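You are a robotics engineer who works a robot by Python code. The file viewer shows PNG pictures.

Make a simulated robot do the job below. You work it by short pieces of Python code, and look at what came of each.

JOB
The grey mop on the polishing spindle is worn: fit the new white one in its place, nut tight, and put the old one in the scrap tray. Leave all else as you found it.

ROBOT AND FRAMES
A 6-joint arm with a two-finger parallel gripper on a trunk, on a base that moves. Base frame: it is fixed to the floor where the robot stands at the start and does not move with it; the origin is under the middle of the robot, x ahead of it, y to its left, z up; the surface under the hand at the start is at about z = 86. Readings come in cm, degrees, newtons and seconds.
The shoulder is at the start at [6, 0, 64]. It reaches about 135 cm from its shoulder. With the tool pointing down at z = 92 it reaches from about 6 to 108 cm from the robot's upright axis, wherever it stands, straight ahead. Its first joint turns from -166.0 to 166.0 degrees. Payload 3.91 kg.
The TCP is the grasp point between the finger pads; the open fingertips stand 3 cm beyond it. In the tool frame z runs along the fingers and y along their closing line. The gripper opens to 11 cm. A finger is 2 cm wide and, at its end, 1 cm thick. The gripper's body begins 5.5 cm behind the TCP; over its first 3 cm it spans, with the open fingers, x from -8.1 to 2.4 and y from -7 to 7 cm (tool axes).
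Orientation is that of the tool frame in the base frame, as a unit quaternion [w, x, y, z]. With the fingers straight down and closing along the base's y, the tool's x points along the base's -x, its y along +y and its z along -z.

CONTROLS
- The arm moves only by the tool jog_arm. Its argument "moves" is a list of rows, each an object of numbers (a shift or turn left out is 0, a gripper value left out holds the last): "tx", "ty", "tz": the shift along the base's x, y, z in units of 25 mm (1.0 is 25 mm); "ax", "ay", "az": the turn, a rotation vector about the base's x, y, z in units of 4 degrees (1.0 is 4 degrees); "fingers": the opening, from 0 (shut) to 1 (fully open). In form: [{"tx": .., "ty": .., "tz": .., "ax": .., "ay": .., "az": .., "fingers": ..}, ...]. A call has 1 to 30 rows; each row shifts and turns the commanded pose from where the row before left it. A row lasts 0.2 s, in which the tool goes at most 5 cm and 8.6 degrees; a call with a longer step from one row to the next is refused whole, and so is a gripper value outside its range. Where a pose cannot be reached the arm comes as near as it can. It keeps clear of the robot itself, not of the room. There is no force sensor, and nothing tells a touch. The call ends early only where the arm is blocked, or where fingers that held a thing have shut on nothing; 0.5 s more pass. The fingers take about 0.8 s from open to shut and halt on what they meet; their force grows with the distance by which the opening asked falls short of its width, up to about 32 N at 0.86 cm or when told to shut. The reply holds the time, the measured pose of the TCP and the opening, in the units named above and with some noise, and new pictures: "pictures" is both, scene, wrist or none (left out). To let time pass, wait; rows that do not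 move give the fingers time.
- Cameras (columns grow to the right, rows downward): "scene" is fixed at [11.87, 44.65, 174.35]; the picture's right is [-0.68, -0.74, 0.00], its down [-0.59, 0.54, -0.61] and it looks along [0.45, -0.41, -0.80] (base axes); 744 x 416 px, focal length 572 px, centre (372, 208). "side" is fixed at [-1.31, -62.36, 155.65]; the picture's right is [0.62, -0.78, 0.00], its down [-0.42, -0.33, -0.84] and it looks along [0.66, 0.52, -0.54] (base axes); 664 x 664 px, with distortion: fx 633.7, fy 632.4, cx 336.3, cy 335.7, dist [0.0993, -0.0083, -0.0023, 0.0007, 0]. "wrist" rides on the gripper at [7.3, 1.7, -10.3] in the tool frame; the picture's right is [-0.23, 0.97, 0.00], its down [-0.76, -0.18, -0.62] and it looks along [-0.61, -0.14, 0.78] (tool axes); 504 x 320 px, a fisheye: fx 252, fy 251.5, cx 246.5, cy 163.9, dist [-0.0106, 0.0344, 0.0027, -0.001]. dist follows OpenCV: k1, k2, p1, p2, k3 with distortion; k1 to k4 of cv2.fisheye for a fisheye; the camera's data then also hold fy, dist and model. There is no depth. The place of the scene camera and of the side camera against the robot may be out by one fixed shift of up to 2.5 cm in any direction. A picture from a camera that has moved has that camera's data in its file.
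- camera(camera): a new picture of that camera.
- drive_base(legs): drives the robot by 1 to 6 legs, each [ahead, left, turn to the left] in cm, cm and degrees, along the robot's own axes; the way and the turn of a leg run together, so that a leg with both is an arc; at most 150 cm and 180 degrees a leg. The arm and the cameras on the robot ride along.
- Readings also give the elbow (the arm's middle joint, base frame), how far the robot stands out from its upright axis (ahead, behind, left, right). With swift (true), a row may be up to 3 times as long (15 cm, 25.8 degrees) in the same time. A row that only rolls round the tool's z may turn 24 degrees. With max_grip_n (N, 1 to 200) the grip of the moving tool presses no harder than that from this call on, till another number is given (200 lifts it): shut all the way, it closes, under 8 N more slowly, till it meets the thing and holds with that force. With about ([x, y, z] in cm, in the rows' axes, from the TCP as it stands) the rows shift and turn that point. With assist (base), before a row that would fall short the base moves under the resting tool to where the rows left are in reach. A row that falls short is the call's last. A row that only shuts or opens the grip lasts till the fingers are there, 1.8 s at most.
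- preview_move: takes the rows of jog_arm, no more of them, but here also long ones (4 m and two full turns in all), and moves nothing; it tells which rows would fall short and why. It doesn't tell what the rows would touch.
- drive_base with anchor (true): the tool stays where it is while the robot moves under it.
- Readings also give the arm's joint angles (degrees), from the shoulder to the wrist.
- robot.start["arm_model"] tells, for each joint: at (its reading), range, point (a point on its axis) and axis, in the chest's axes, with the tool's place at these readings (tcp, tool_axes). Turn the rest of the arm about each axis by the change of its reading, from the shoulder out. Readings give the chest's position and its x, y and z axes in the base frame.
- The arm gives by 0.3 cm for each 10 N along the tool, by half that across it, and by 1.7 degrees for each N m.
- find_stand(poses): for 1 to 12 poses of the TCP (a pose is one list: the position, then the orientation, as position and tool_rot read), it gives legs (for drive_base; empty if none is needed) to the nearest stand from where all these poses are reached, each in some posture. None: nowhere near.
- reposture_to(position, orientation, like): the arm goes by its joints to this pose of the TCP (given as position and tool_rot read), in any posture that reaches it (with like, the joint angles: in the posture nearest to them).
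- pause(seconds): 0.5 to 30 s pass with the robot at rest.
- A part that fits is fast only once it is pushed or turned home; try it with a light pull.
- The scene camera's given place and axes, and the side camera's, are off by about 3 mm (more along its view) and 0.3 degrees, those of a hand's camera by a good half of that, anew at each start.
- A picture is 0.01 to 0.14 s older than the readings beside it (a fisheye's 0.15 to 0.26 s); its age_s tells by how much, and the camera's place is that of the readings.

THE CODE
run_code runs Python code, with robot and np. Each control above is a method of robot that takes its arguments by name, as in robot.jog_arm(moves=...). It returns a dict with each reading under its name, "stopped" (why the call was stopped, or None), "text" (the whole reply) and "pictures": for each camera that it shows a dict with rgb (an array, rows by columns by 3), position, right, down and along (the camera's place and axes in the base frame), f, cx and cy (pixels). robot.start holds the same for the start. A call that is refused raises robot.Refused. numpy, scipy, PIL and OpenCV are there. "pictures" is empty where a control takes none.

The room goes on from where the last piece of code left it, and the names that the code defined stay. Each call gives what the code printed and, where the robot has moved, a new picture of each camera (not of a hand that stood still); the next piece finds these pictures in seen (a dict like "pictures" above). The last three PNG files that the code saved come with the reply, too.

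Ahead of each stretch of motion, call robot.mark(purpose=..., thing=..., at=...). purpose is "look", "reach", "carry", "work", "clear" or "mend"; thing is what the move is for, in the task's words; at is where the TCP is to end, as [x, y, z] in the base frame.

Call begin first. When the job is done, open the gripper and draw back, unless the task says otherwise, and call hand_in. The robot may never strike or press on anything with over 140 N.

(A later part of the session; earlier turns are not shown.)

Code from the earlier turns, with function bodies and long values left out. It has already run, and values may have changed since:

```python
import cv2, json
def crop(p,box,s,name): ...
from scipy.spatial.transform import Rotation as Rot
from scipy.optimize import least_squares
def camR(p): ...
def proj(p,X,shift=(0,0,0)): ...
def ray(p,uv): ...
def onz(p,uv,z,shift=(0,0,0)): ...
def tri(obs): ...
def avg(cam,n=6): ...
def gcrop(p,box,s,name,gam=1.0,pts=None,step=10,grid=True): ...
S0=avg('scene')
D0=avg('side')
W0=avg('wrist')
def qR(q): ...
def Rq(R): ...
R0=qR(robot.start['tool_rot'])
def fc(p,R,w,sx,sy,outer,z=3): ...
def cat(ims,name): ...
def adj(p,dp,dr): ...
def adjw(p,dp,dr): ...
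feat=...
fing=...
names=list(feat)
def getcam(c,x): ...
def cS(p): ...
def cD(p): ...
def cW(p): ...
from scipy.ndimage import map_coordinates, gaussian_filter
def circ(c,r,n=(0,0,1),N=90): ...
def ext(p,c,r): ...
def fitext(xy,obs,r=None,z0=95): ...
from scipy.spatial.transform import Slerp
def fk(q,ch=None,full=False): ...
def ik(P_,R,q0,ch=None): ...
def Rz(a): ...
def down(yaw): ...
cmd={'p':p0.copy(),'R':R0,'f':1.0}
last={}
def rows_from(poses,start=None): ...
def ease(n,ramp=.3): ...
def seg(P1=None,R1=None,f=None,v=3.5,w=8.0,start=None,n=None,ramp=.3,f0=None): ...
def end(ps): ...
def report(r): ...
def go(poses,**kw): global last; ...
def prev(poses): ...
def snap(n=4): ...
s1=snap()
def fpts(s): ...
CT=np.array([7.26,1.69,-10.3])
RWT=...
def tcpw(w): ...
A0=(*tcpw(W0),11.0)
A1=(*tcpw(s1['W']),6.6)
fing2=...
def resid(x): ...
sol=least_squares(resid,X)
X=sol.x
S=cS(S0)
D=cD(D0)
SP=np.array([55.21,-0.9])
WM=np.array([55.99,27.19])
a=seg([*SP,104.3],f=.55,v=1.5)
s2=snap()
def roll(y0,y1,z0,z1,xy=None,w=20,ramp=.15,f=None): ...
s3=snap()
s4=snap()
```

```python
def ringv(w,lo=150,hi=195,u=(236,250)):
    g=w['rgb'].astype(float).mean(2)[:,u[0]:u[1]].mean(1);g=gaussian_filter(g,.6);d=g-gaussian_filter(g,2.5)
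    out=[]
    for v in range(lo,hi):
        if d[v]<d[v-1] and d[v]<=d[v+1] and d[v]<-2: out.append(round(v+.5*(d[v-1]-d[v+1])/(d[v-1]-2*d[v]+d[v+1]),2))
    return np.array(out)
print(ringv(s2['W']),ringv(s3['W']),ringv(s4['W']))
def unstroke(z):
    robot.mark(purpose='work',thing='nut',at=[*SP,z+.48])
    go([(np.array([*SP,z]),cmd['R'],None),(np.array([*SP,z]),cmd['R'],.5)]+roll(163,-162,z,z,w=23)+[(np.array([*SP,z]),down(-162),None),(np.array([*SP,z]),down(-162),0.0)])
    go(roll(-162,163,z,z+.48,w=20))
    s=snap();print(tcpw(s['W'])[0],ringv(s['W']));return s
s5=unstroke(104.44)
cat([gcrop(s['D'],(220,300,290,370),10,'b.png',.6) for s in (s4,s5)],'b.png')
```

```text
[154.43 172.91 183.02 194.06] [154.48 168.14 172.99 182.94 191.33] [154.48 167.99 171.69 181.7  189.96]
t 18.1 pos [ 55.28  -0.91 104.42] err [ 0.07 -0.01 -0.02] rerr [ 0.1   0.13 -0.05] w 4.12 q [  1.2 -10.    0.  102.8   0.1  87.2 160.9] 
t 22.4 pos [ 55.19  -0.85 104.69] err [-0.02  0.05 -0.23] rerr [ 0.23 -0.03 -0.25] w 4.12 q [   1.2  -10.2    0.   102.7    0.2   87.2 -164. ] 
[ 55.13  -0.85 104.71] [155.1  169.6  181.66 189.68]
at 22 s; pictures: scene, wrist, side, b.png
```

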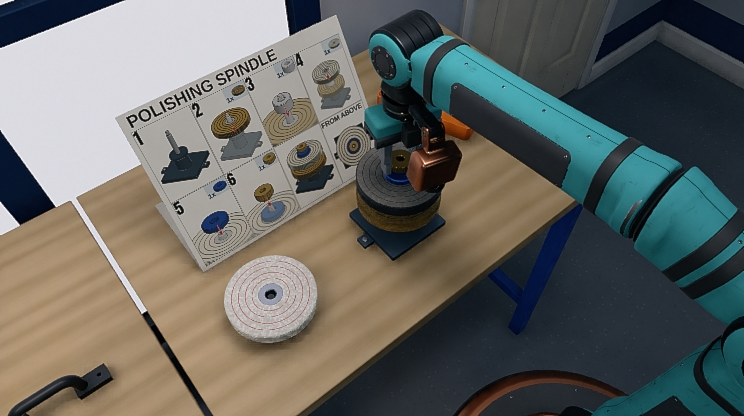

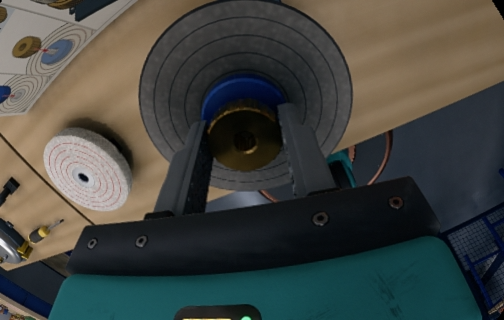

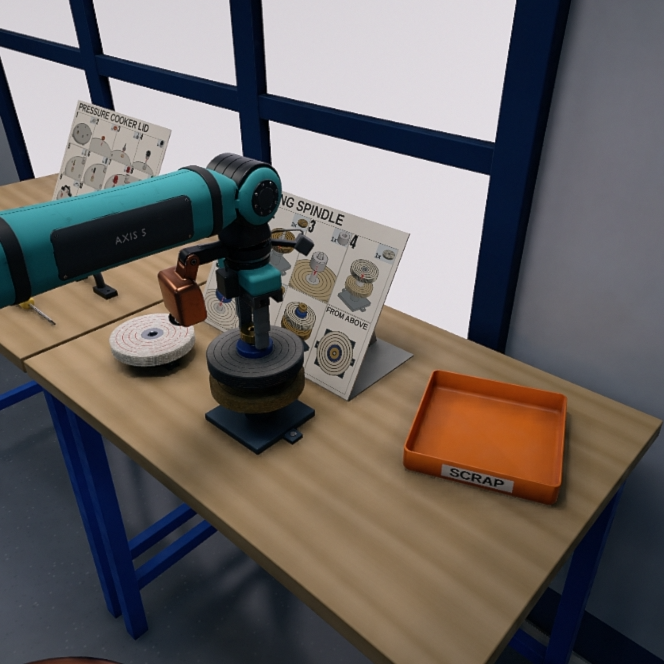

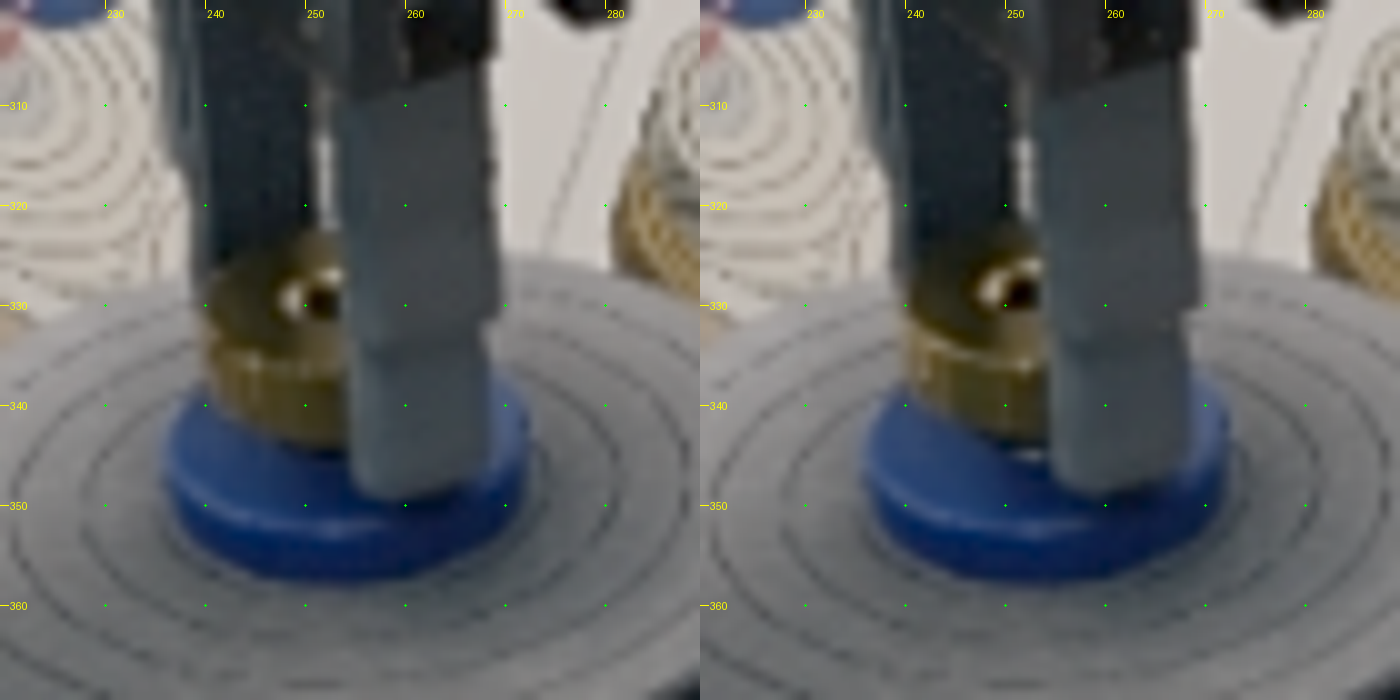

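```python
s6=unstroke(104.62)
cat([gcrop(s['D'],(220,300,290,370),10,'b.png',.6) for s in (s5,s6)],'b.png')
```

```text
t 27.5 pos [ 55.18  -0.86 104.7 ] err [-0.03  0.04  0.08] rerr [ 0.1   0.13 -0.05] w 4.14 q [  1.1 -10.1   0.  102.6   0.1  87.4 161. ] 
t 31.8 pos [ 55.45  -0.98 104.86] err [ 0.24 -0.08 -0.24] rerr [0.24 0.08 0.2 ] w 4.14 q [   1.2  -10.1    0.   102.5    0.1   87.6 -164.4] 
[ 55.17  -0.9  104.99] [154.96 168.47 179.12 187.73]
at 32 s; pictures: scene, wrist, side, b.png
```

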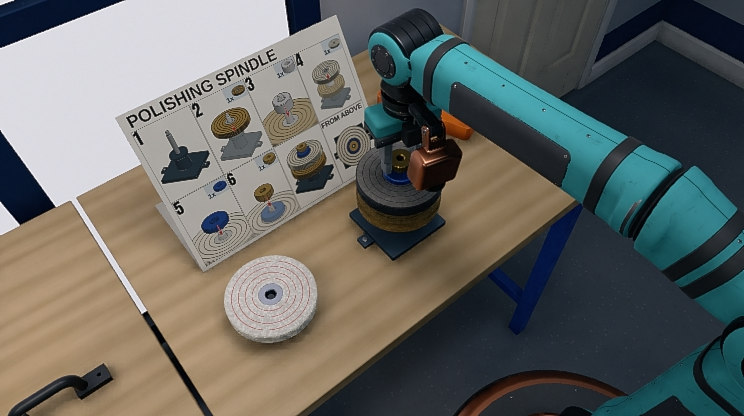

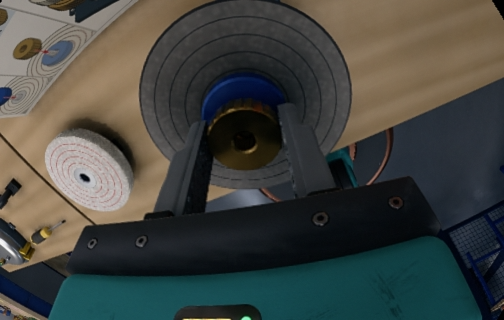

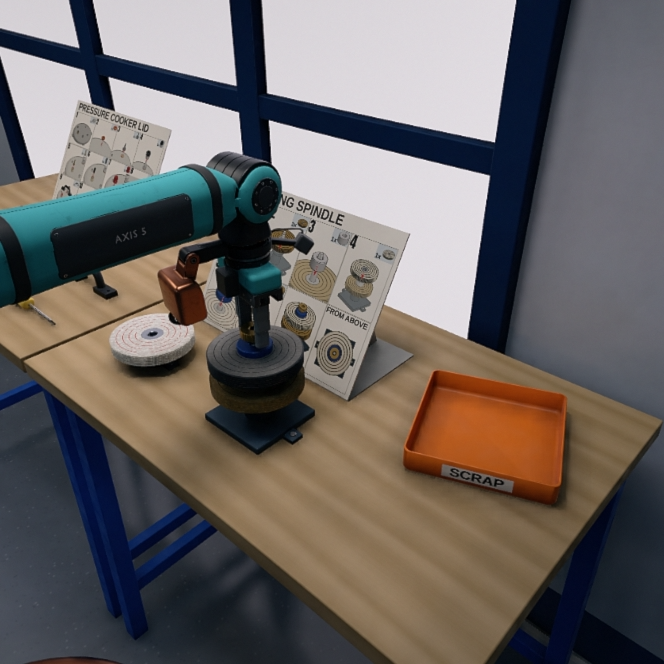

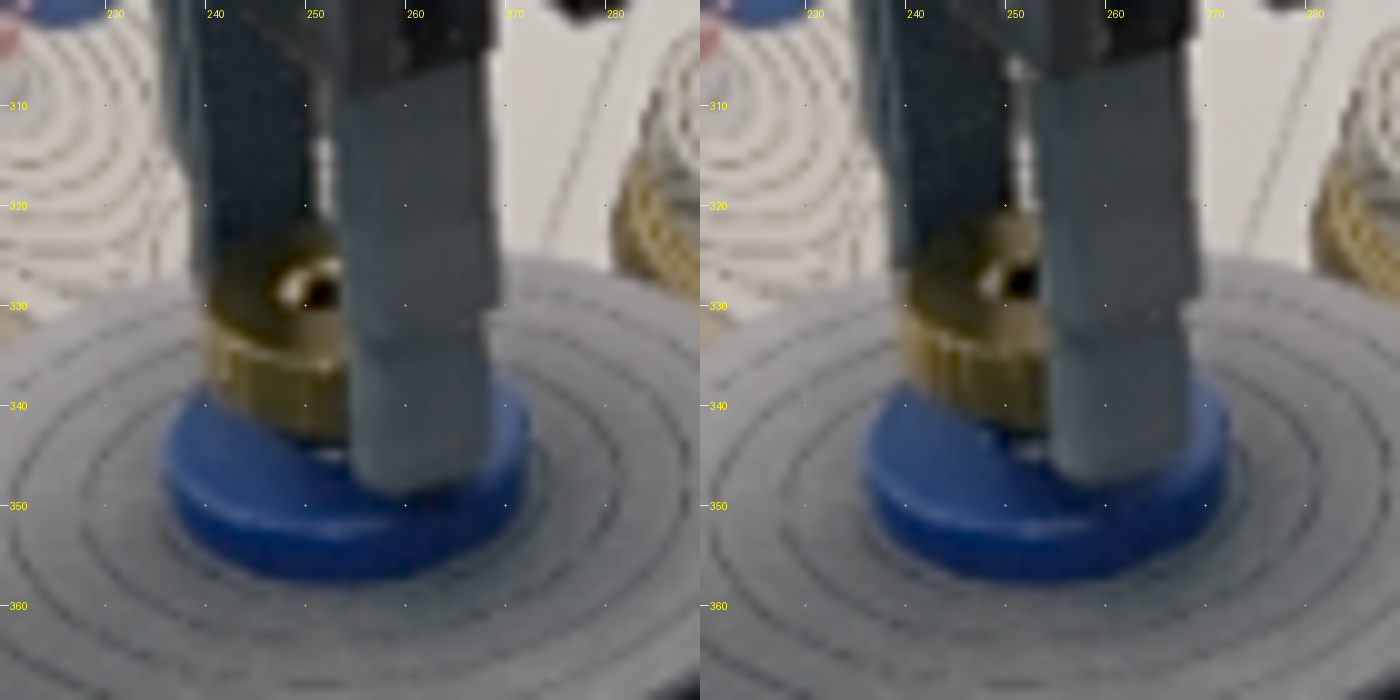

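```python
def shift_px(a,b,box,rng=6):
    A=a['rgb'].astype(np.float32);B=b['rgb'].astype(np.float32)
    u,v=np.meshgrid(np.arange(box[0],box[2]),np.arange(box[1],box[3]))
    t=A[v,u];t=(t-t.mean((0,1)))/t.std()
    def f(d):
        s=np.stack([map_coordinates(B[...,c],[v+d[1],u+d[0]],order=3) for c in range(3)],-1);s=(s-s.mean((0,1)))/s.std();return (s-t).ravel()
    m=cv2.matchTemplate(B[box[1]-rng:box[3]+rng,box[0]-rng:box[2]+rng],A[box[1]:box[3],box[0]:box[2]],cv2.TM_CCOEFF_NORMED)
    j,i=np.unravel_index(m.argmax(),m.shape)
    return least_squares(f,[i-rng+.01,j-rng+.01],diff_step=None,jac=lambda d:np.stack([(f(d+e)-f(d-e))/.2 for e in np.eye(2)*.1],1)).x
print(shift_px(s4['D'],s5['D'],(241,325,253,341)),shift_px(s5['D'],s6['D'],(241,324,253,340)))
s7=unstroke(104.80)
print(shift_px(s6['D'],s7['D'],(241,323,253,339)))
cat([gcrop(s['D'],(220,300,290,370),10,'b.png',.6) for s in (s6,s7)],'b.png')
```

```text
[ 0.04 -0.99] [-0.22 -0.92]
t 36.9 pos [ 55.24  -0.96 104.89] err [ 0.03 -0.06  0.09] rerr [-0.13  0.1  -0.05] w 4.11 q [  1.1 -10.1   0.  102.4   0.   87.6 161. ] 
t 41.2 pos [ 55.24  -0.87 105.05] err [ 0.03  0.03 -0.23] rerr [ 0.02  0.11 -0.02] w 4.11 q [   1.1  -10.1    0.   102.2    0.1   87.8 -164.1] 
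[ 55.2   -0.89 105.05] [154.06 167.7  177.89 186.08]
[-0.22 -0.85]
at 41 s; pictures: scene, wrist, side, b.png
```

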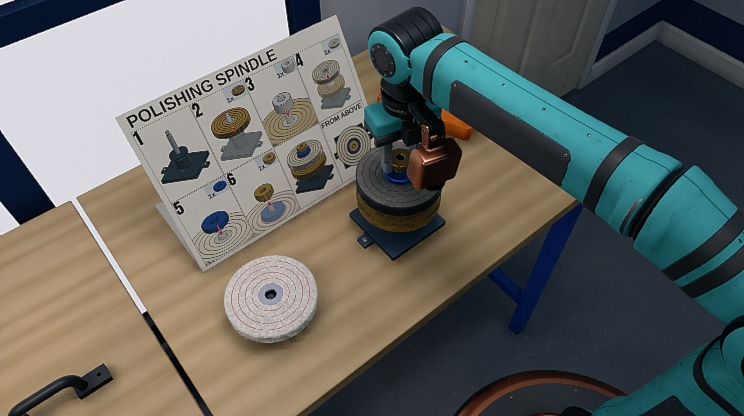

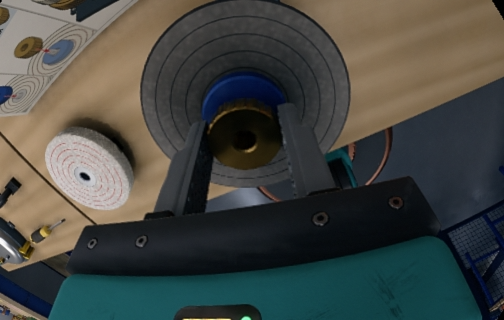

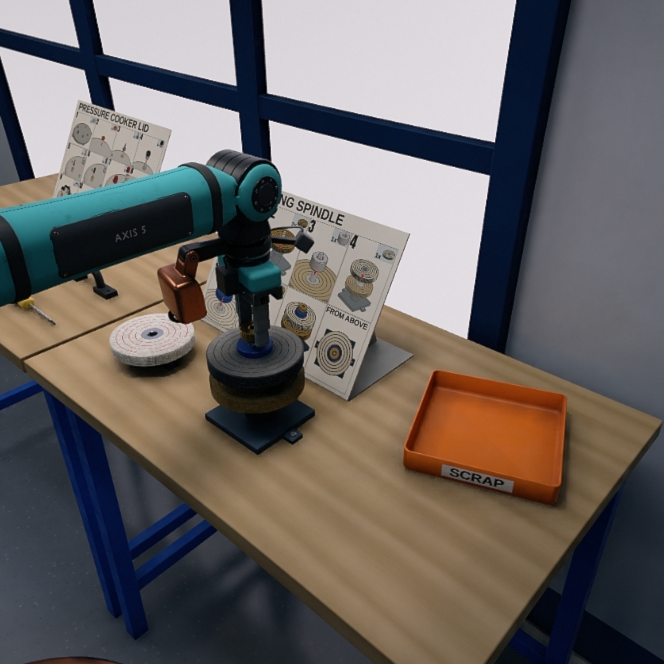

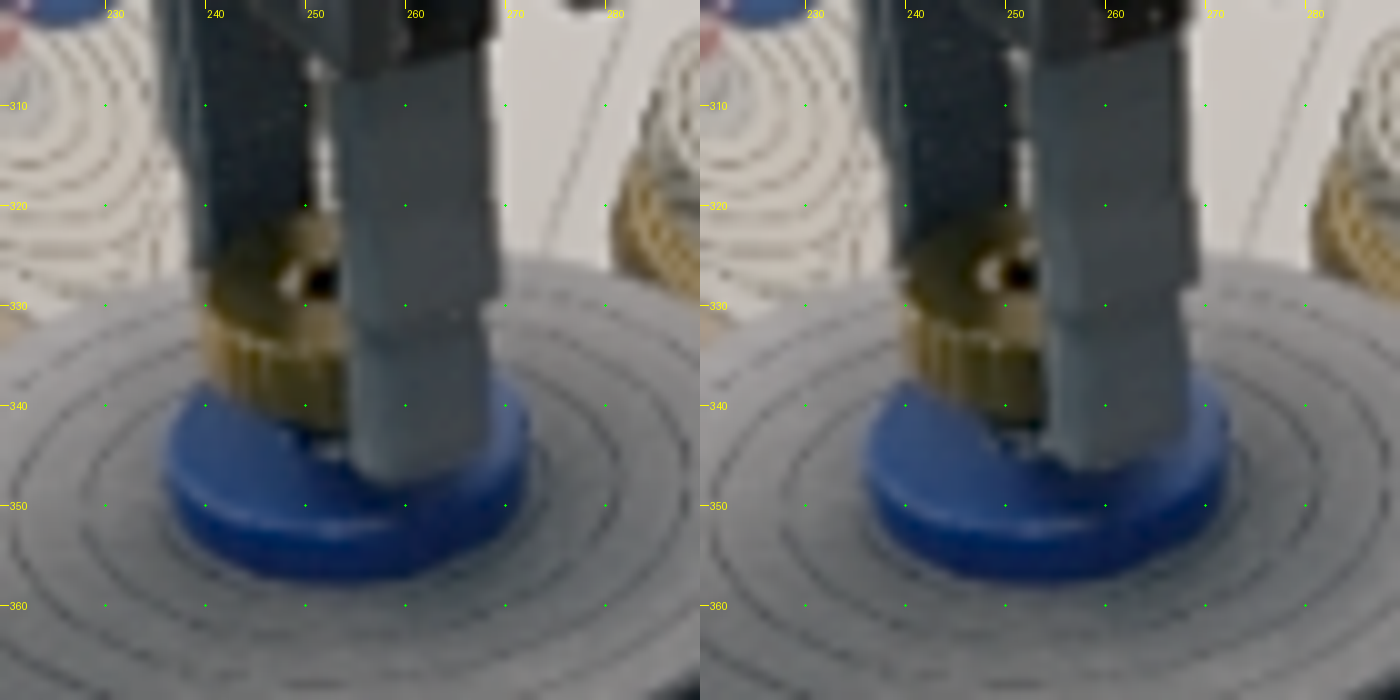

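```python
s8=unstroke(104.96)
print(shift_px(s7['D'],s8['D'],(241,322,253,338)))
cat([gcrop(s['D'],(220,300,290,370),10,'b.png',.6) for s in (s7,s8)],'b.png')
```

```text
t 46.4 pos [ 55.25  -0.87 105.05] err [0.04 0.03 0.09] rerr [-0.15  0.21 -0.05] w 4.06 q [  1.1 -10.    0.  102.1  -0.1  88.  160.9] 
t 50.7 pos [ 55.3   -0.9  105.71] err [0.09 0.   0.27] rerr [ 0.23 -0.03 -0.02] w 4.06 q [   1.2  -10.1    0.   101.7    0.2   88.3 -164.2] 
[ 55.16  -0.96 105.7 ] [154.04 167.34 174.02 182.09]
[-0.25 -2.65]
at 51 s; pictures: scene, wrist, side, b.png
```

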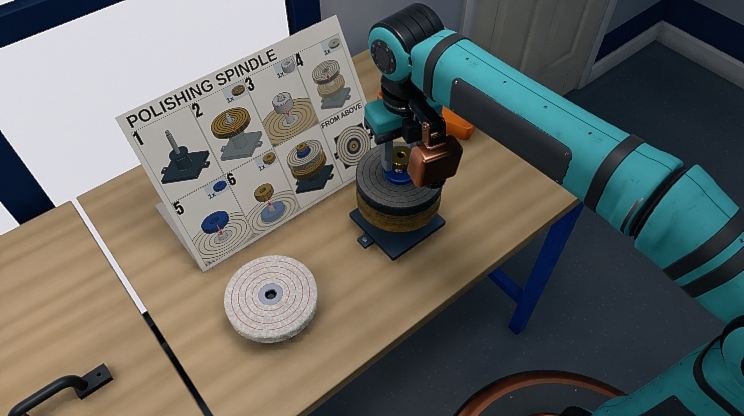

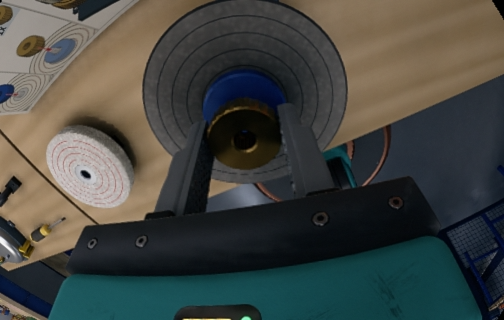

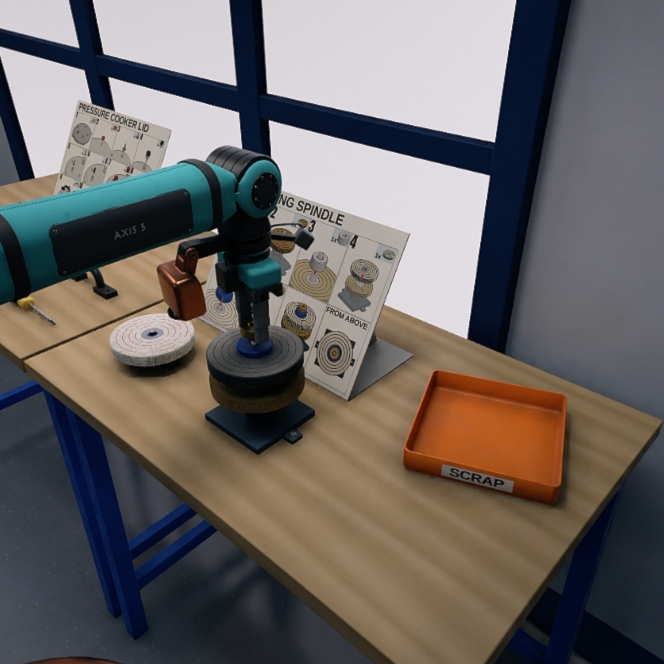

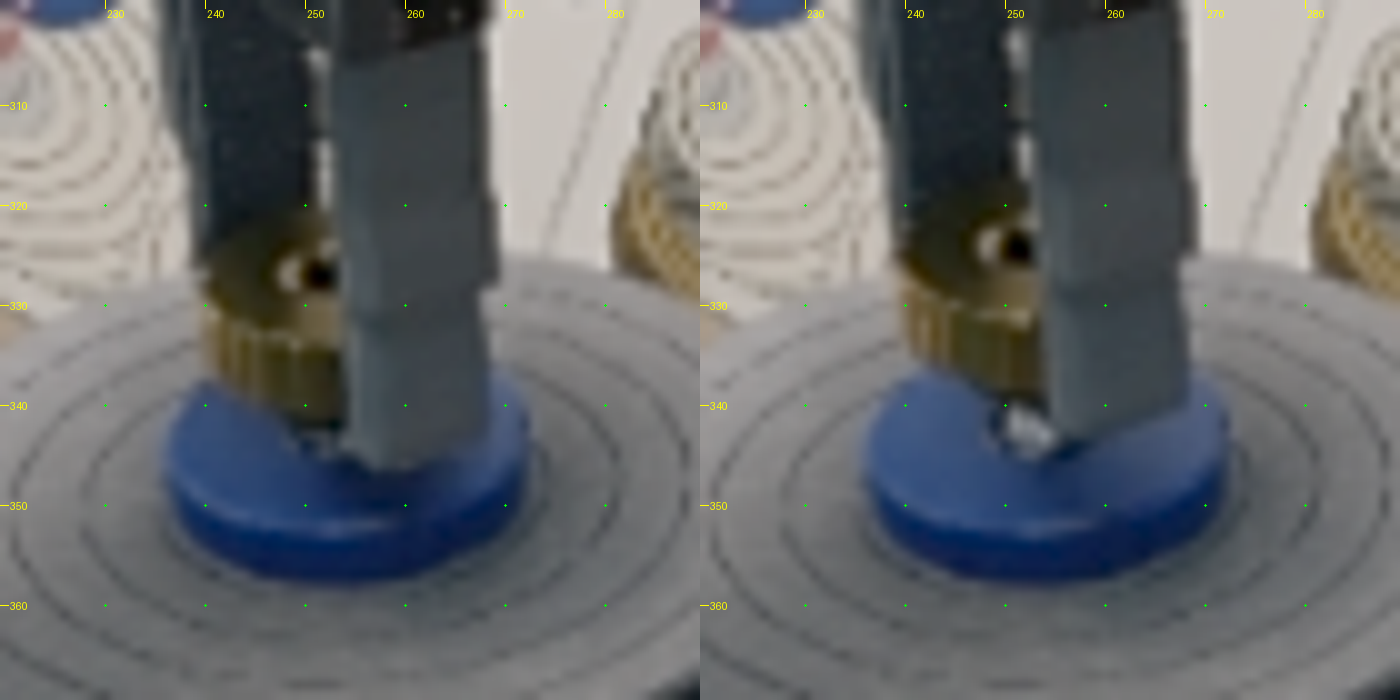

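```python
NP=np.array([45.0,-19.0]);WP=np.array([53.0,-20.0])
def spline(way,start=None,v=3.5,w=8.0,ramp=.25,rad=None):
    """way: list of (P,R,f); corners are rounded"""
    p,R=start or (cmd['p'],cmd['R'])
    Ps=[np.array(p,float)]+[np.array(k[0],float) for k in way];Rs=[R]+[k[1] for k in way]
    L=np.array([max(np.linalg.norm(Ps[i+1]-Ps[i])/(way[i][3] if len(way[i])>3 else v),np.degrees((Rs[i+1]*Rs[i].inv()).magnitude())/w,1e-3) for i in range(len(way))])
    T=np.r_[0,np.cumsum(L)];sl=Slerp(T,Rot.concatenate(Rs))
    n=1
    while np.diff(np.r_[0,ease(n,ramp)]).max()*T[-1]>1: n+=1
    out=[]
    for s in ease(n,ramp)*T[-1]:
        s=min(s,T[-1]);h=min(.8 if rad is None else rad,s,T[-1]-s);ts=np.clip(np.linspace(s-h,s+h,9),0,T[-1])
        P_=np.mean([[np.interp(t,T,[q[k] for q in Ps]) for k in range(3)] for t in ts],0)
        i=min(len(way)-1,np.searchsorted(T,s-1e-9)-1)
        out.append((P_,sl(ts).mean(),way[max(i,0)][2]))
    return out
robot.mark(purpose='carry',thing='nut',at=[*NP,89.3])
a=spline([([*SP,108.5],down(163),None,1.5),([49,-12,108],down(146),None),([*NP,100],down(135),None),([*NP,91.8],down(135),None)],v=4)
print(len(a));go(a)
s9=snap();print(tcpw(s9['W'])[0],fk(last['joint angles'])[0])
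u=proj(D,[*NP,89])[0].astype(int)
cat([gcrop(s9['D'],(u[0]-35,u[1]-45,u[0]+35,u[1]+25),10,'b.png',.6),gcrop(s9['W'],(185,60,305,190),6,'a.png',.6)],'a.png')
```

```text
13
t 53.6 pos [ 45.08 -19.14  92.04] err [ 0.08 -0.14  0.24] rerr [ 0.15  0.06 -0.03] w 4.06 q [  26.1  -14.8    0.   120.     0.2   74.9 -161.1] 
[ 44.83 -19.01  92.13] [ 44.94 -18.9   92.01]
at 54 s; pictures: scene, wrist, side, b.png, a.png
```

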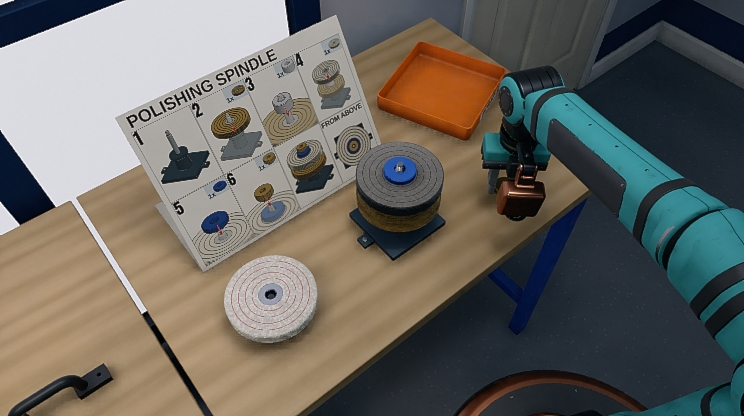

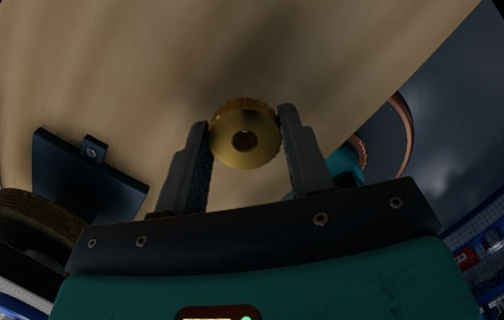

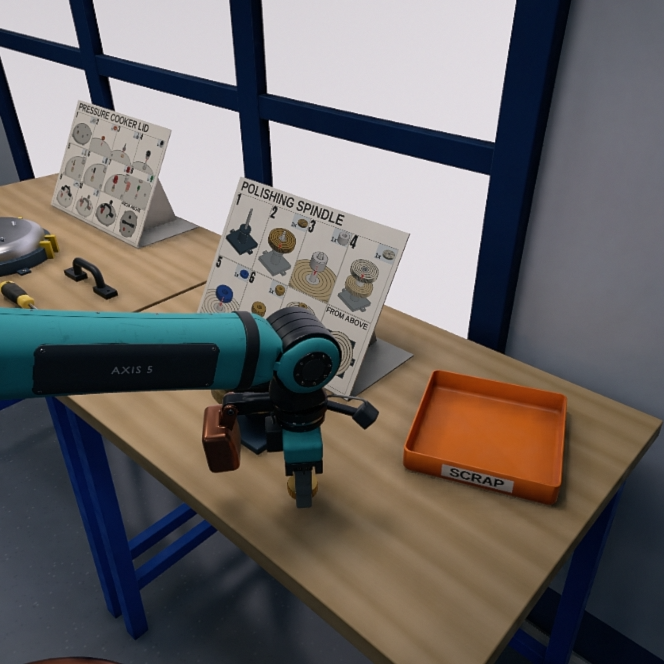

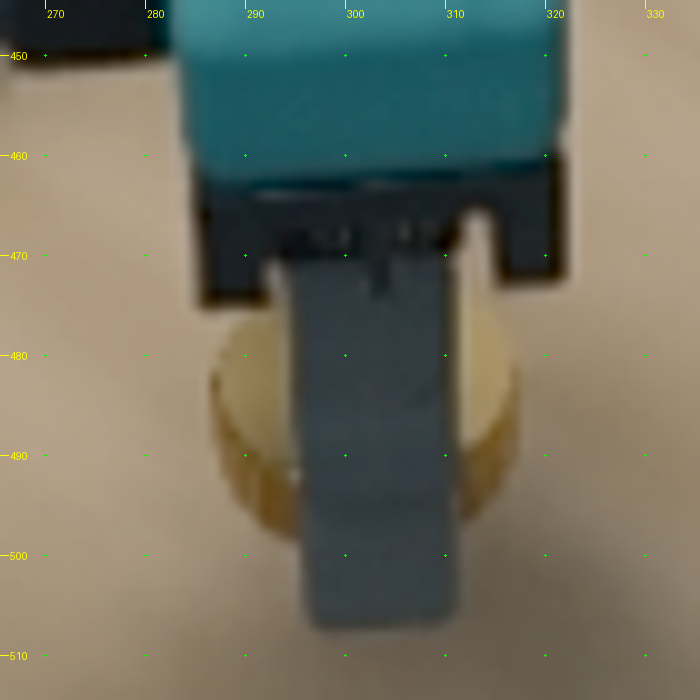

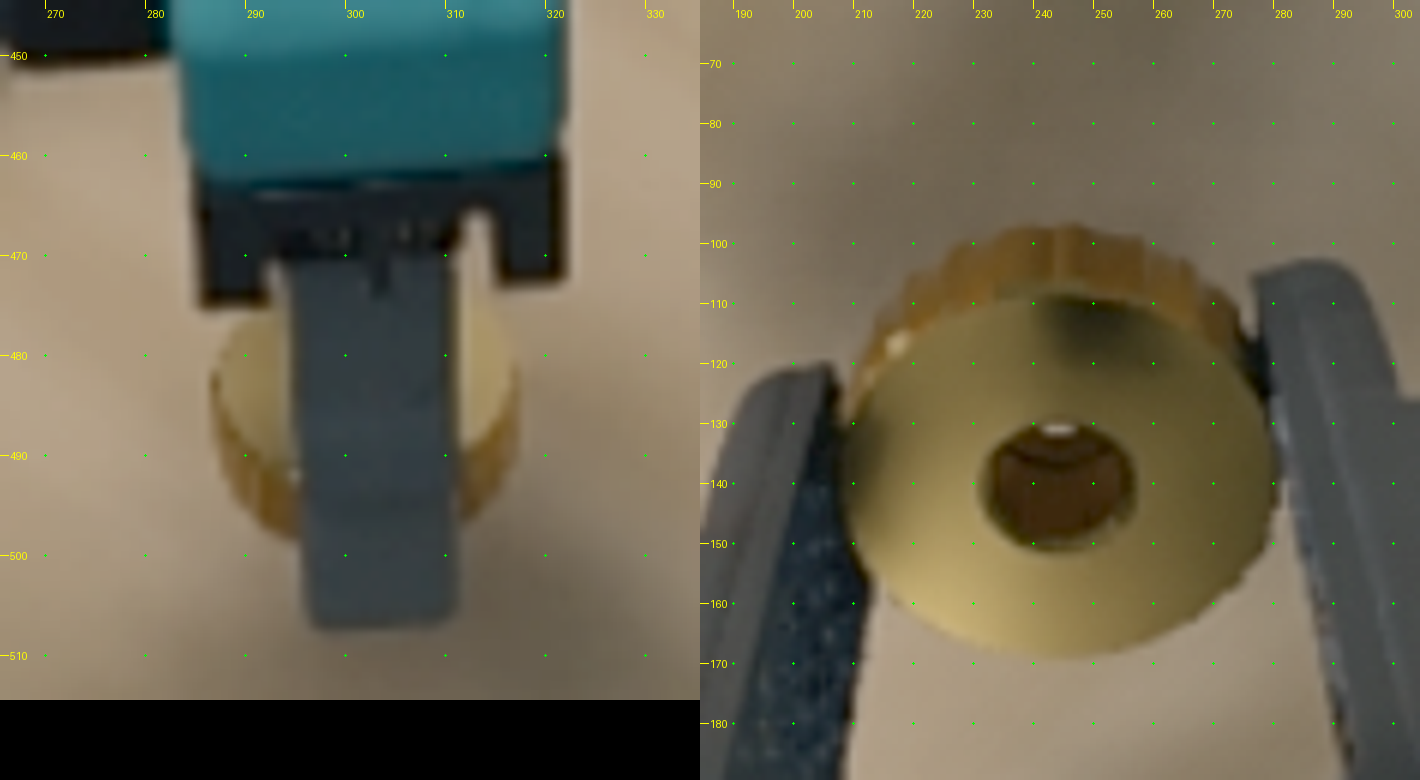

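```python
cmd['p']=cmd['p']+[0,0,.22]
robot.mark(purpose='carry',thing='nut',at=[*NP,89.1])
a=seg([*NP,89.1],v=1.0)
go(a+[(*end(a),None),(*end(a),.55)])
s10=snap(2);print(tcpw(s10['W'])[0],fk(last['joint angles'])[0])
robot.mark(purpose='reach',thing='blue washer',at=[*SP,102.9])
a=spline([([*NP,94],down(135),.55,2.5),([*NP,102],down(128),.7),([49,-12,109],down(116),.7),([*SP,109],down(105),.7),([*SP,106.5],down(105),.7,2)],v=4)
go(a)
s11=snap();print(tcpw(s11['W'])[0],fk(last['joint angles'])[0])
w=cW(s11['W'])
cat([gcrop(s9['S'],(370,140,430,200),11,'b.png',.6),gcrop(s11['D'],(225,310,285,370),11,'b.png',.6)],'b.png')
gcrop(w,(185,50,305,160),8,'a.png',.6,pts=proj(w,np.r_[circ([*SP,101.05],2.8),circ([*SP,102.7],.5,N=20)]))
```

```text
t 55.1 pos [ 44.97 -19.09  89.02] err [-0.03 -0.09 -0.08] rerr [0.09 0.21 0.08] w 6.06 q [  26.2  -14.1    0.   122.6    0.1   71.6 -161.1] 
[ 44.9  -19.12  89.12] [ 44.95 -19.02  89.04]
t 58.5 pos [ 55.36  -1.   106.61] err [ 0.15 -0.1   0.11] rerr [ 0.11 -0.23  0.21] w 7.67 q [   1.2  -10.     0.   100.7    0.1   89.  -106.4] 
[ 55.25  -0.95 106.56] [ 55.14  -0.9  106.53]
at 58 s; pictures: scene, wrist, side, b.png, a.png
```

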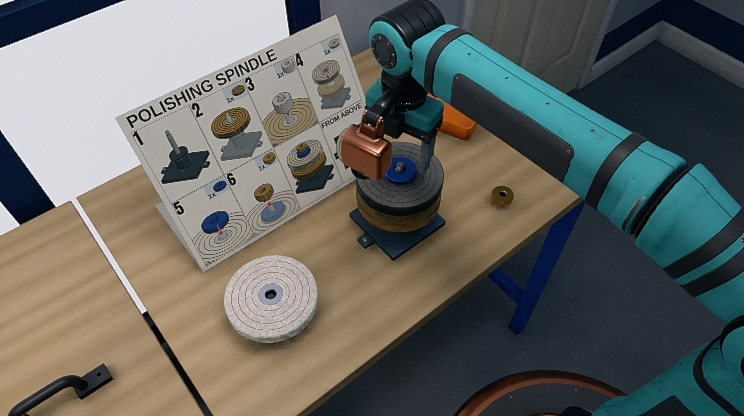

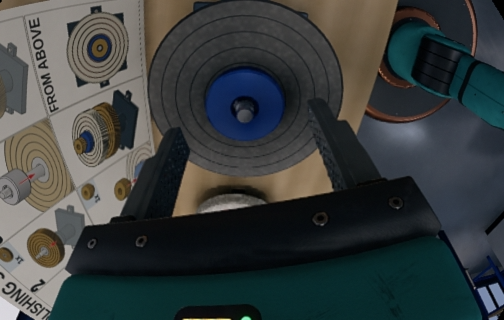

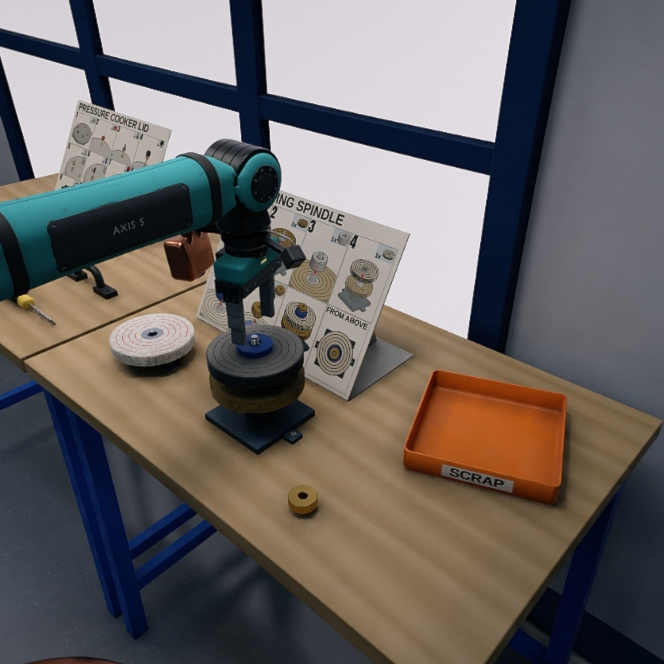

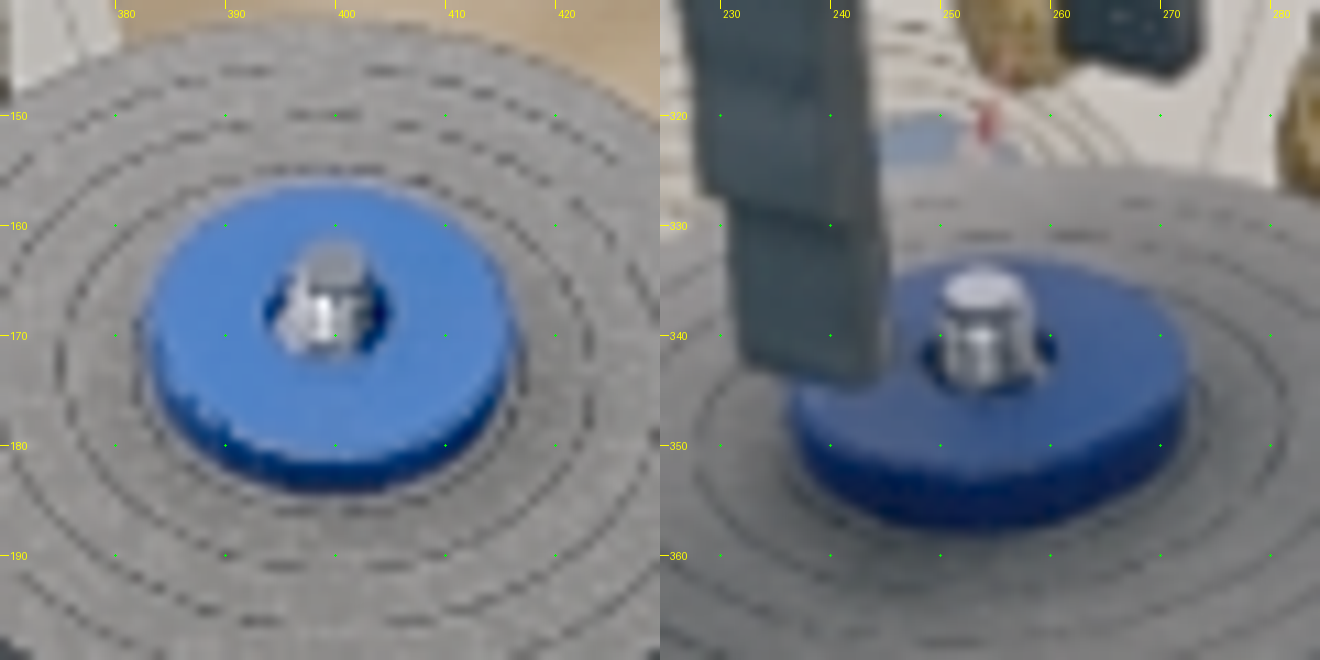

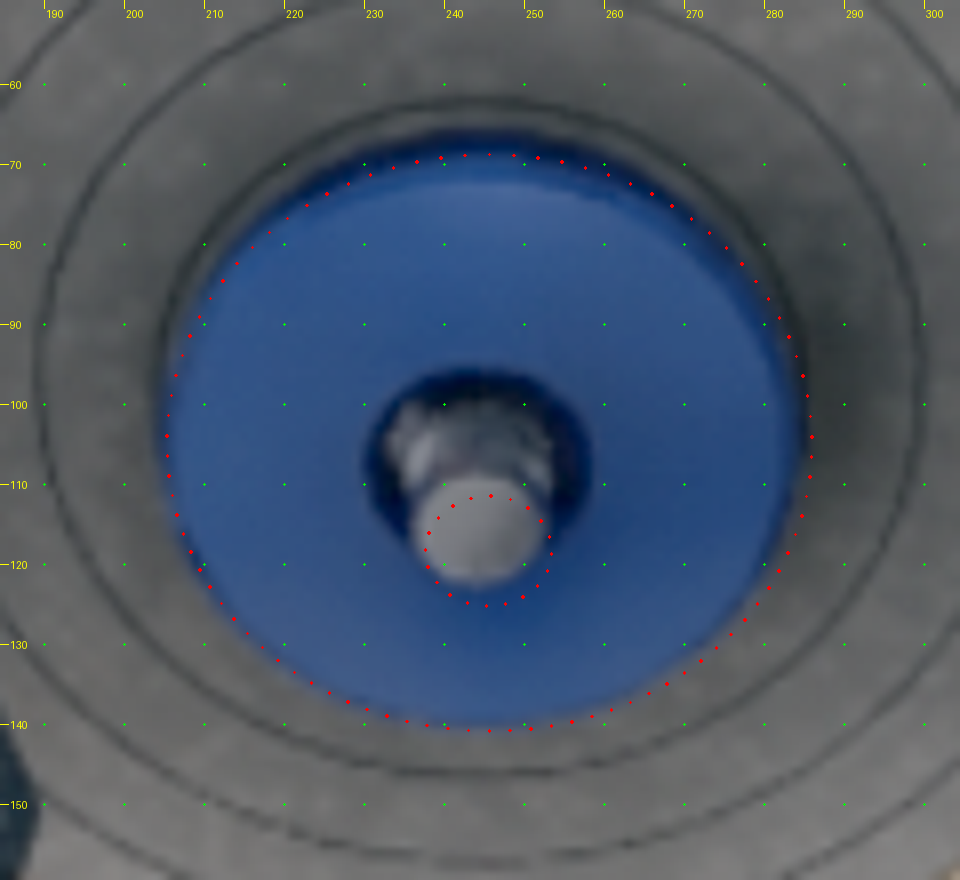

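```python
print('tip',tri([(S,(399.7,163.6)),(D,(253.9,335.7)),(w,(244.3,115.6))]))
print('washer hole',tri([(S,(399.3,168.2)),(D,(254.4,341.6)),(w,(244.3,107.8))]))
print('grey top',fitext(SP,[(S,0,355.4),(S,1,443.4),(S,2,141.3),(S,3,207),(D,0,205.7),(D,1,303.2),(D,3,377),(D,2,324.3)]))
print('washer bot',fitext(SP,[(S,3,184.4),(D,3,357.6),(w,2,65.3)],r=2.75))
print('ring',fitext(SP,[(w,2,62),(w,3,146),(S,2,155),(S,3,186),(D,2,330.9)]))
robot.mark(purpose='reach',thing='blue washer',at=[*SP,102.9])
a=seg([*SP,102.88],f=.64,v=1.3)
go(a+[(*end(a),None),(*end(a),0.0)])
s12=snap(3)
robot.mark(purpose='carry',thing='blue washer',at=[*WP,89.25])
go(seg([*SP,107.5],v=1.5))
s13=snap(3)
cat([gcrop(s['W'],(185,70,305,190),6,'a.png',.6) for s in (s12,s13)],'a.png')
cat([gcrop(s['D'],(220,295,290,370),10,'b.png',.6) for s in (s12,s13)],'b.png')
```

```text
tip (array([ 55.27,  -0.88, 102.27]), [0.04, 0.03, 0.02])
washer hole (array([ 55.29,  -0.87, 101.14]), [0.05, 0.06, 0.04])
grey top (array([99.91,  7.45]), array([ 0.19, -0.17, -0.31,  0.73,  0.25, -0.59,  0.22, -0.56]))
washer bot (array([100.12,   3.  ]), array([0.14, 0.13, 0.32]))
ring (array([100.95,   3.3 ]), array([-0.9 , -0.33, -0.72, -2.09,  0.91]))
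t 60.6 pos [ 55.2   -0.89 102.94] err [-0.01  0.01  0.06] rerr [0.16 0.02 0.21] w 5.49 q [   1.2  -10.2    0.   104.6    0.1   85.5 -106.4] 
t 61.8 pos [ 55.38  -1.1  107.43] err [ 0.17 -0.2  -0.07] rerr [0.16 0.02 0.21] w 5.49 q [   1.2   -9.9    0.    99.6    0.1   90.2 -106.4]
at 62 s; pictures: scene, wrist, side, a.png, b.png
```

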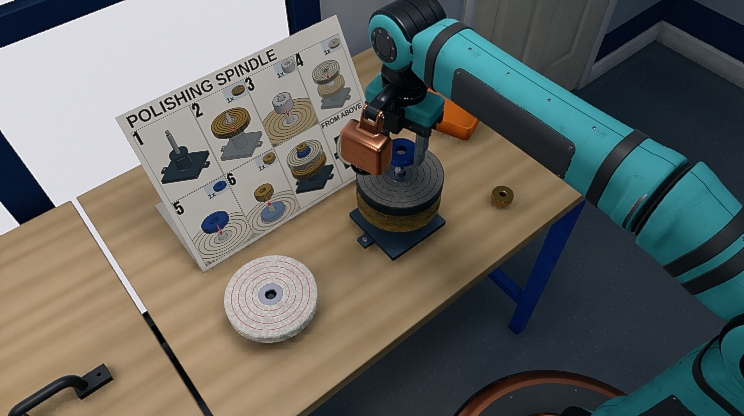

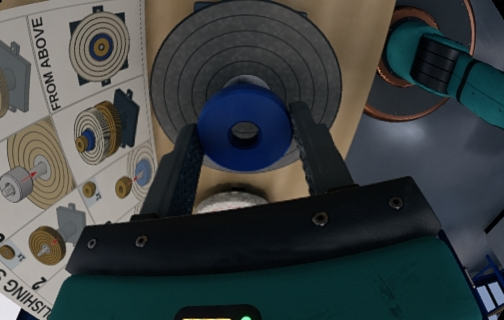

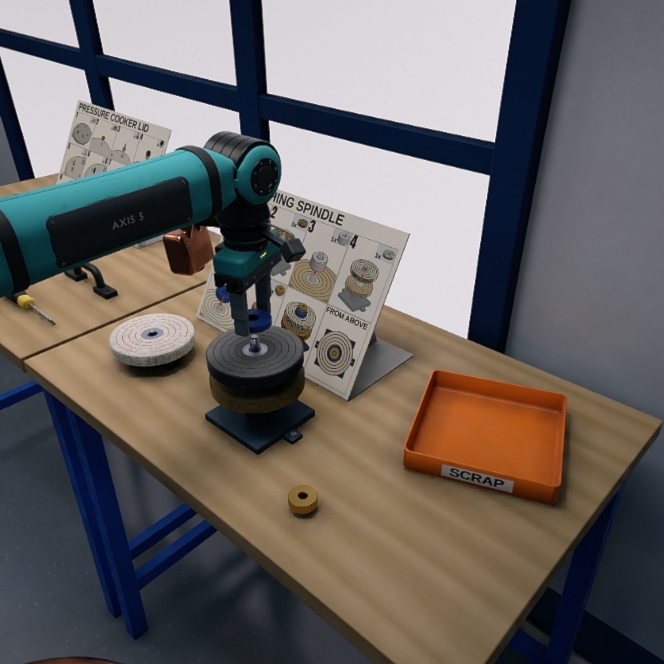

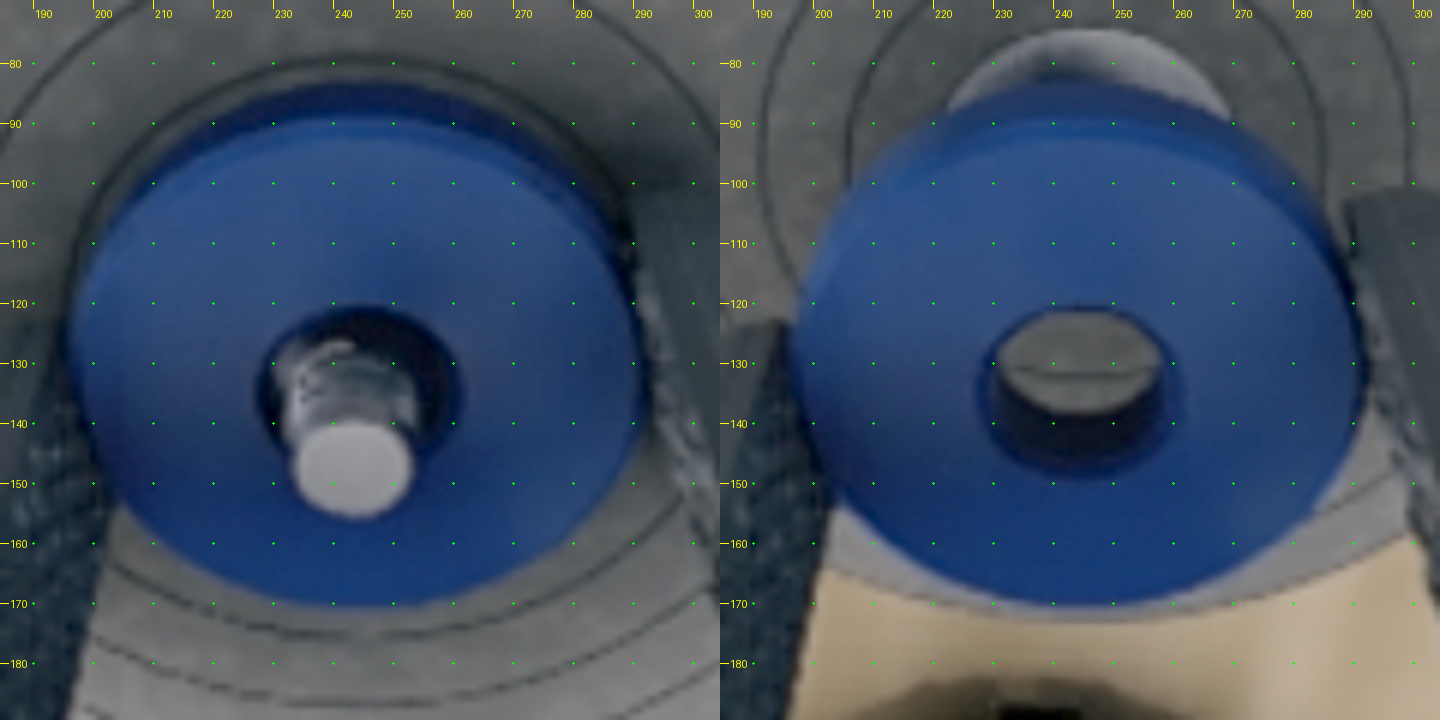

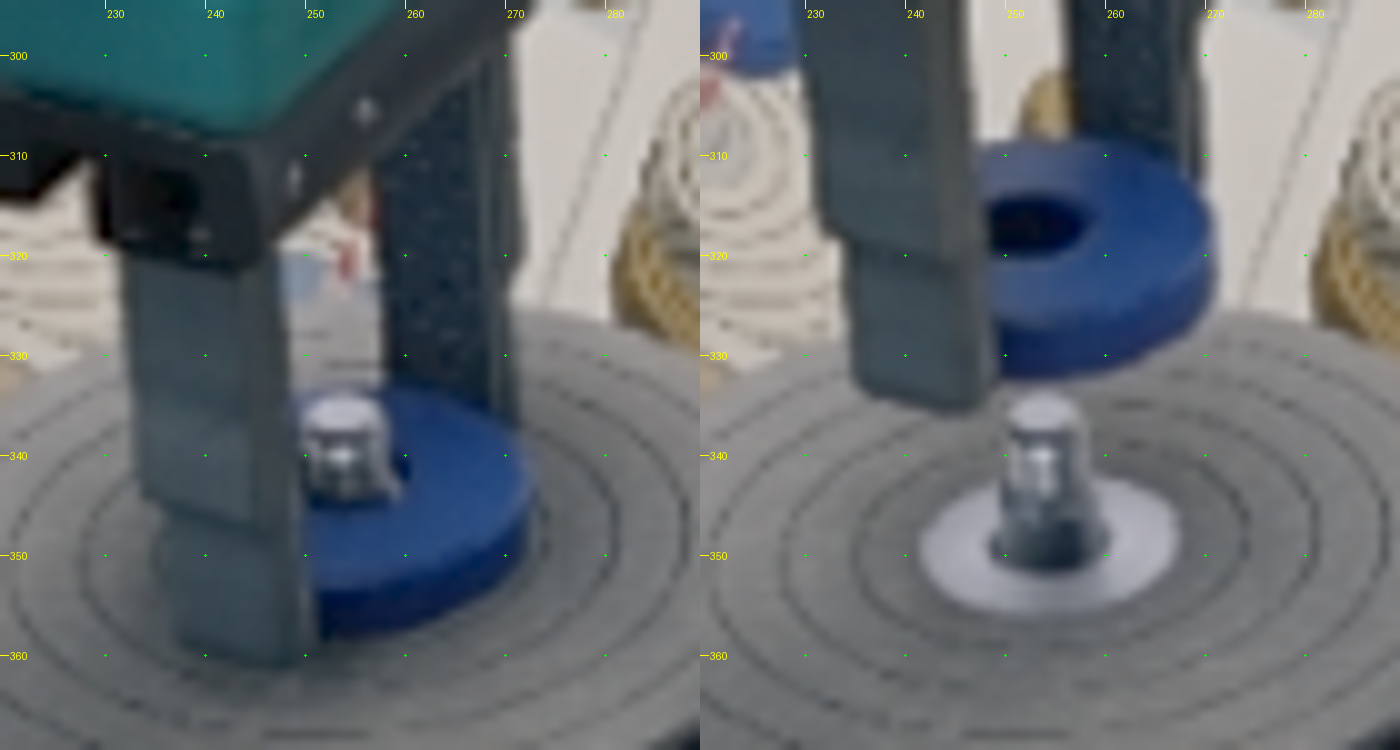

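```python
def hor(phi,th=0,roll_=0):
    return Rz(phi)*Rot.from_euler('y',th,degrees=True)*Rot.from_euler('x',roll_,degrees=True)*Rot.from_matrix(np.array([[0,-1,0],[0,0,-1],[1,0,0]]).T)
def u2(phi): return np.array([np.cos(np.radians(phi)),np.sin(np.radians(phi)),0])
CH=[np.array(last['chest position']),np.array(last['chest axes']).T]
T=[tri([(S,a),(D,b)])[0] for a,b in [((376,95),(431.5,368.5)),((468.5,129.5),(402,449)),((506.5,68.5),(560,487.5)),((420,39),(566.5,394.5))]]
print(np.array(T),np.mean(T,0))
for nm,c,z,th in (('grey',SP,98.8,0),('white',WM,91.3,7),('tray',np.mean(T,0)[:2],95,28)):
    for phi in (-60,-45,-30,-15,0,15,30,45):
        P_=np.array([*c,z])-8*u2(phi)
        for q4 in (60,-60):
            q,e=ik(P_,hor(phi,th),[0,-20,0,130,q4,-40,-90-q4])
            if abs(q[4])<120 and q[5]<0: break
        print(nm,phi,q.round(0),round(e,2),fk(q,full=True)[2][3].round(0),fk(q,full=True)[2][5].round(0))
```

```text
[[ 80.17 -18.7   90.06]
 [ 59.9  -25.82  89.87]
 [ 67.07 -46.75  89.78]
 [ 87.54 -39.69  90.02]] [ 73.67 -32.74  89.93]
grey -60 [ -34.  -11.    0.  132.   92.  -94. -149.] 0.0 [  0.  -4. 123.] [41. 24. 99.]
grey -45 [ -33.  -19.    0.  138.   84.  -80. -150.] 0.0 [ -7.  -8. 121.] [35. 19. 99.]
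grey -30 [ -28.  -27.    0.  143.   75.  -62. -150.] 0.0 [-14. -11. 119.] [31. 13. 99.]
grey -15 [ -17.  -34.    0.  147.   58.  -38. -142.] 0.0 [-22.  -8. 116.] [28.  6. 99.]
grey 0 [  3. -37.   0. 148.  -7. -21. -83.] 0.0 [-26.   1. 114.] [27. -1. 99.]
grey 15 [ 21. -34.   0. 147. -62. -42. -36.] 0.0 [-21.  10. 116.] [28. -8. 99.]
grey 30 [ 32. -26.   0. 143. -76. -65. -30.] 0.0 [-13.  12. 119.] [ 31. -15.  99.]
grey 45 [ 36. -18.   0. 138. -85. -82. -30.] 0.0 [ -5.   8. 122.] [ 35. -21.  99.]
white -60 [ -55.   11.    0.  114.  111. -106. -141.] 0.0 [ 15.  13. 121.] [42. 52. 94.]
white -45 [ -58.    5.    0.  122.  103.  -96. -142.] 0.0 [ 11.   8. 123.] [36. 47. 94.]
white -30 [ -58.   -2.    0.  130.   95.  -84. -143.] 0.0 [  7.   2. 123.] [31. 41. 94.]
white -15 [ -57.   -9.    0.  137.   84.  -71. -143.] 0.0 [  3.  -4. 123.] [29. 35. 94.]
white 0 [ -51.  -16.    0.  142.   71.  -55. -141.] 0.0 [ -2. -10. 122.] [28. 27. 94.]
white 15 [ -41.  -22.    0.  146.   48.  -36. -128.] 0.0 [ -7. -12. 121.] [29. 20. 94.]
white 30 [-27. -24.   0. 147.  -7. -27. -84.] 0.0 [-12.  -9. 120.] [31. 13. 94.]
white 45 [-13. -21.   0. 145. -54. -40. -48.] 0.0 [-10.  -4. 121.] [36.  7. 94.]
tray -60 [  11.   -1.    0.  115.  106.  -44. -172.] 0.0 [ 10.  -1. 123.] [ 61. -10. 105.]
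tray -45 [  16.   -5.    0.  120.  103.  -26. -180.] 0.0 [  6.   0. 123.] [ 55. -14. 105.]
tray -30 [ 24.  -7.   0. 122. -59.   7. -28.] 0.0 [  4.   1. 123.] [ 51. -20. 105.]
tray -15 [  31.   -6.    0.  121. -106.  -15.    9.] 0.0 [  4.   1. 123.] [ 48. -26. 105.]
tray 0 [  38.   -3.    0.  118. -104.  -34.   -4.] 0.0 [  7.  -1. 123.] [ 48. -33. 105.]
tray 15 [  43.    2.    0.  113. -107.  -52.  -10.] 0.0 [ 11.  -4. 123.] [ 48. -39. 105.]
tray 30 [  45.    7.    0.  106. -112.  -67.  -15.] 0.0 [ 15.  -9. 122.] [ 51. -46. 105.]
tray 45 [  46.   14.    0.   98. -117.  -81.  -20.] 0.0 [ 19. -13. 120.] [ 55. -51. 105.]
at 62 s; pictures: none, as the robot has not moved
```

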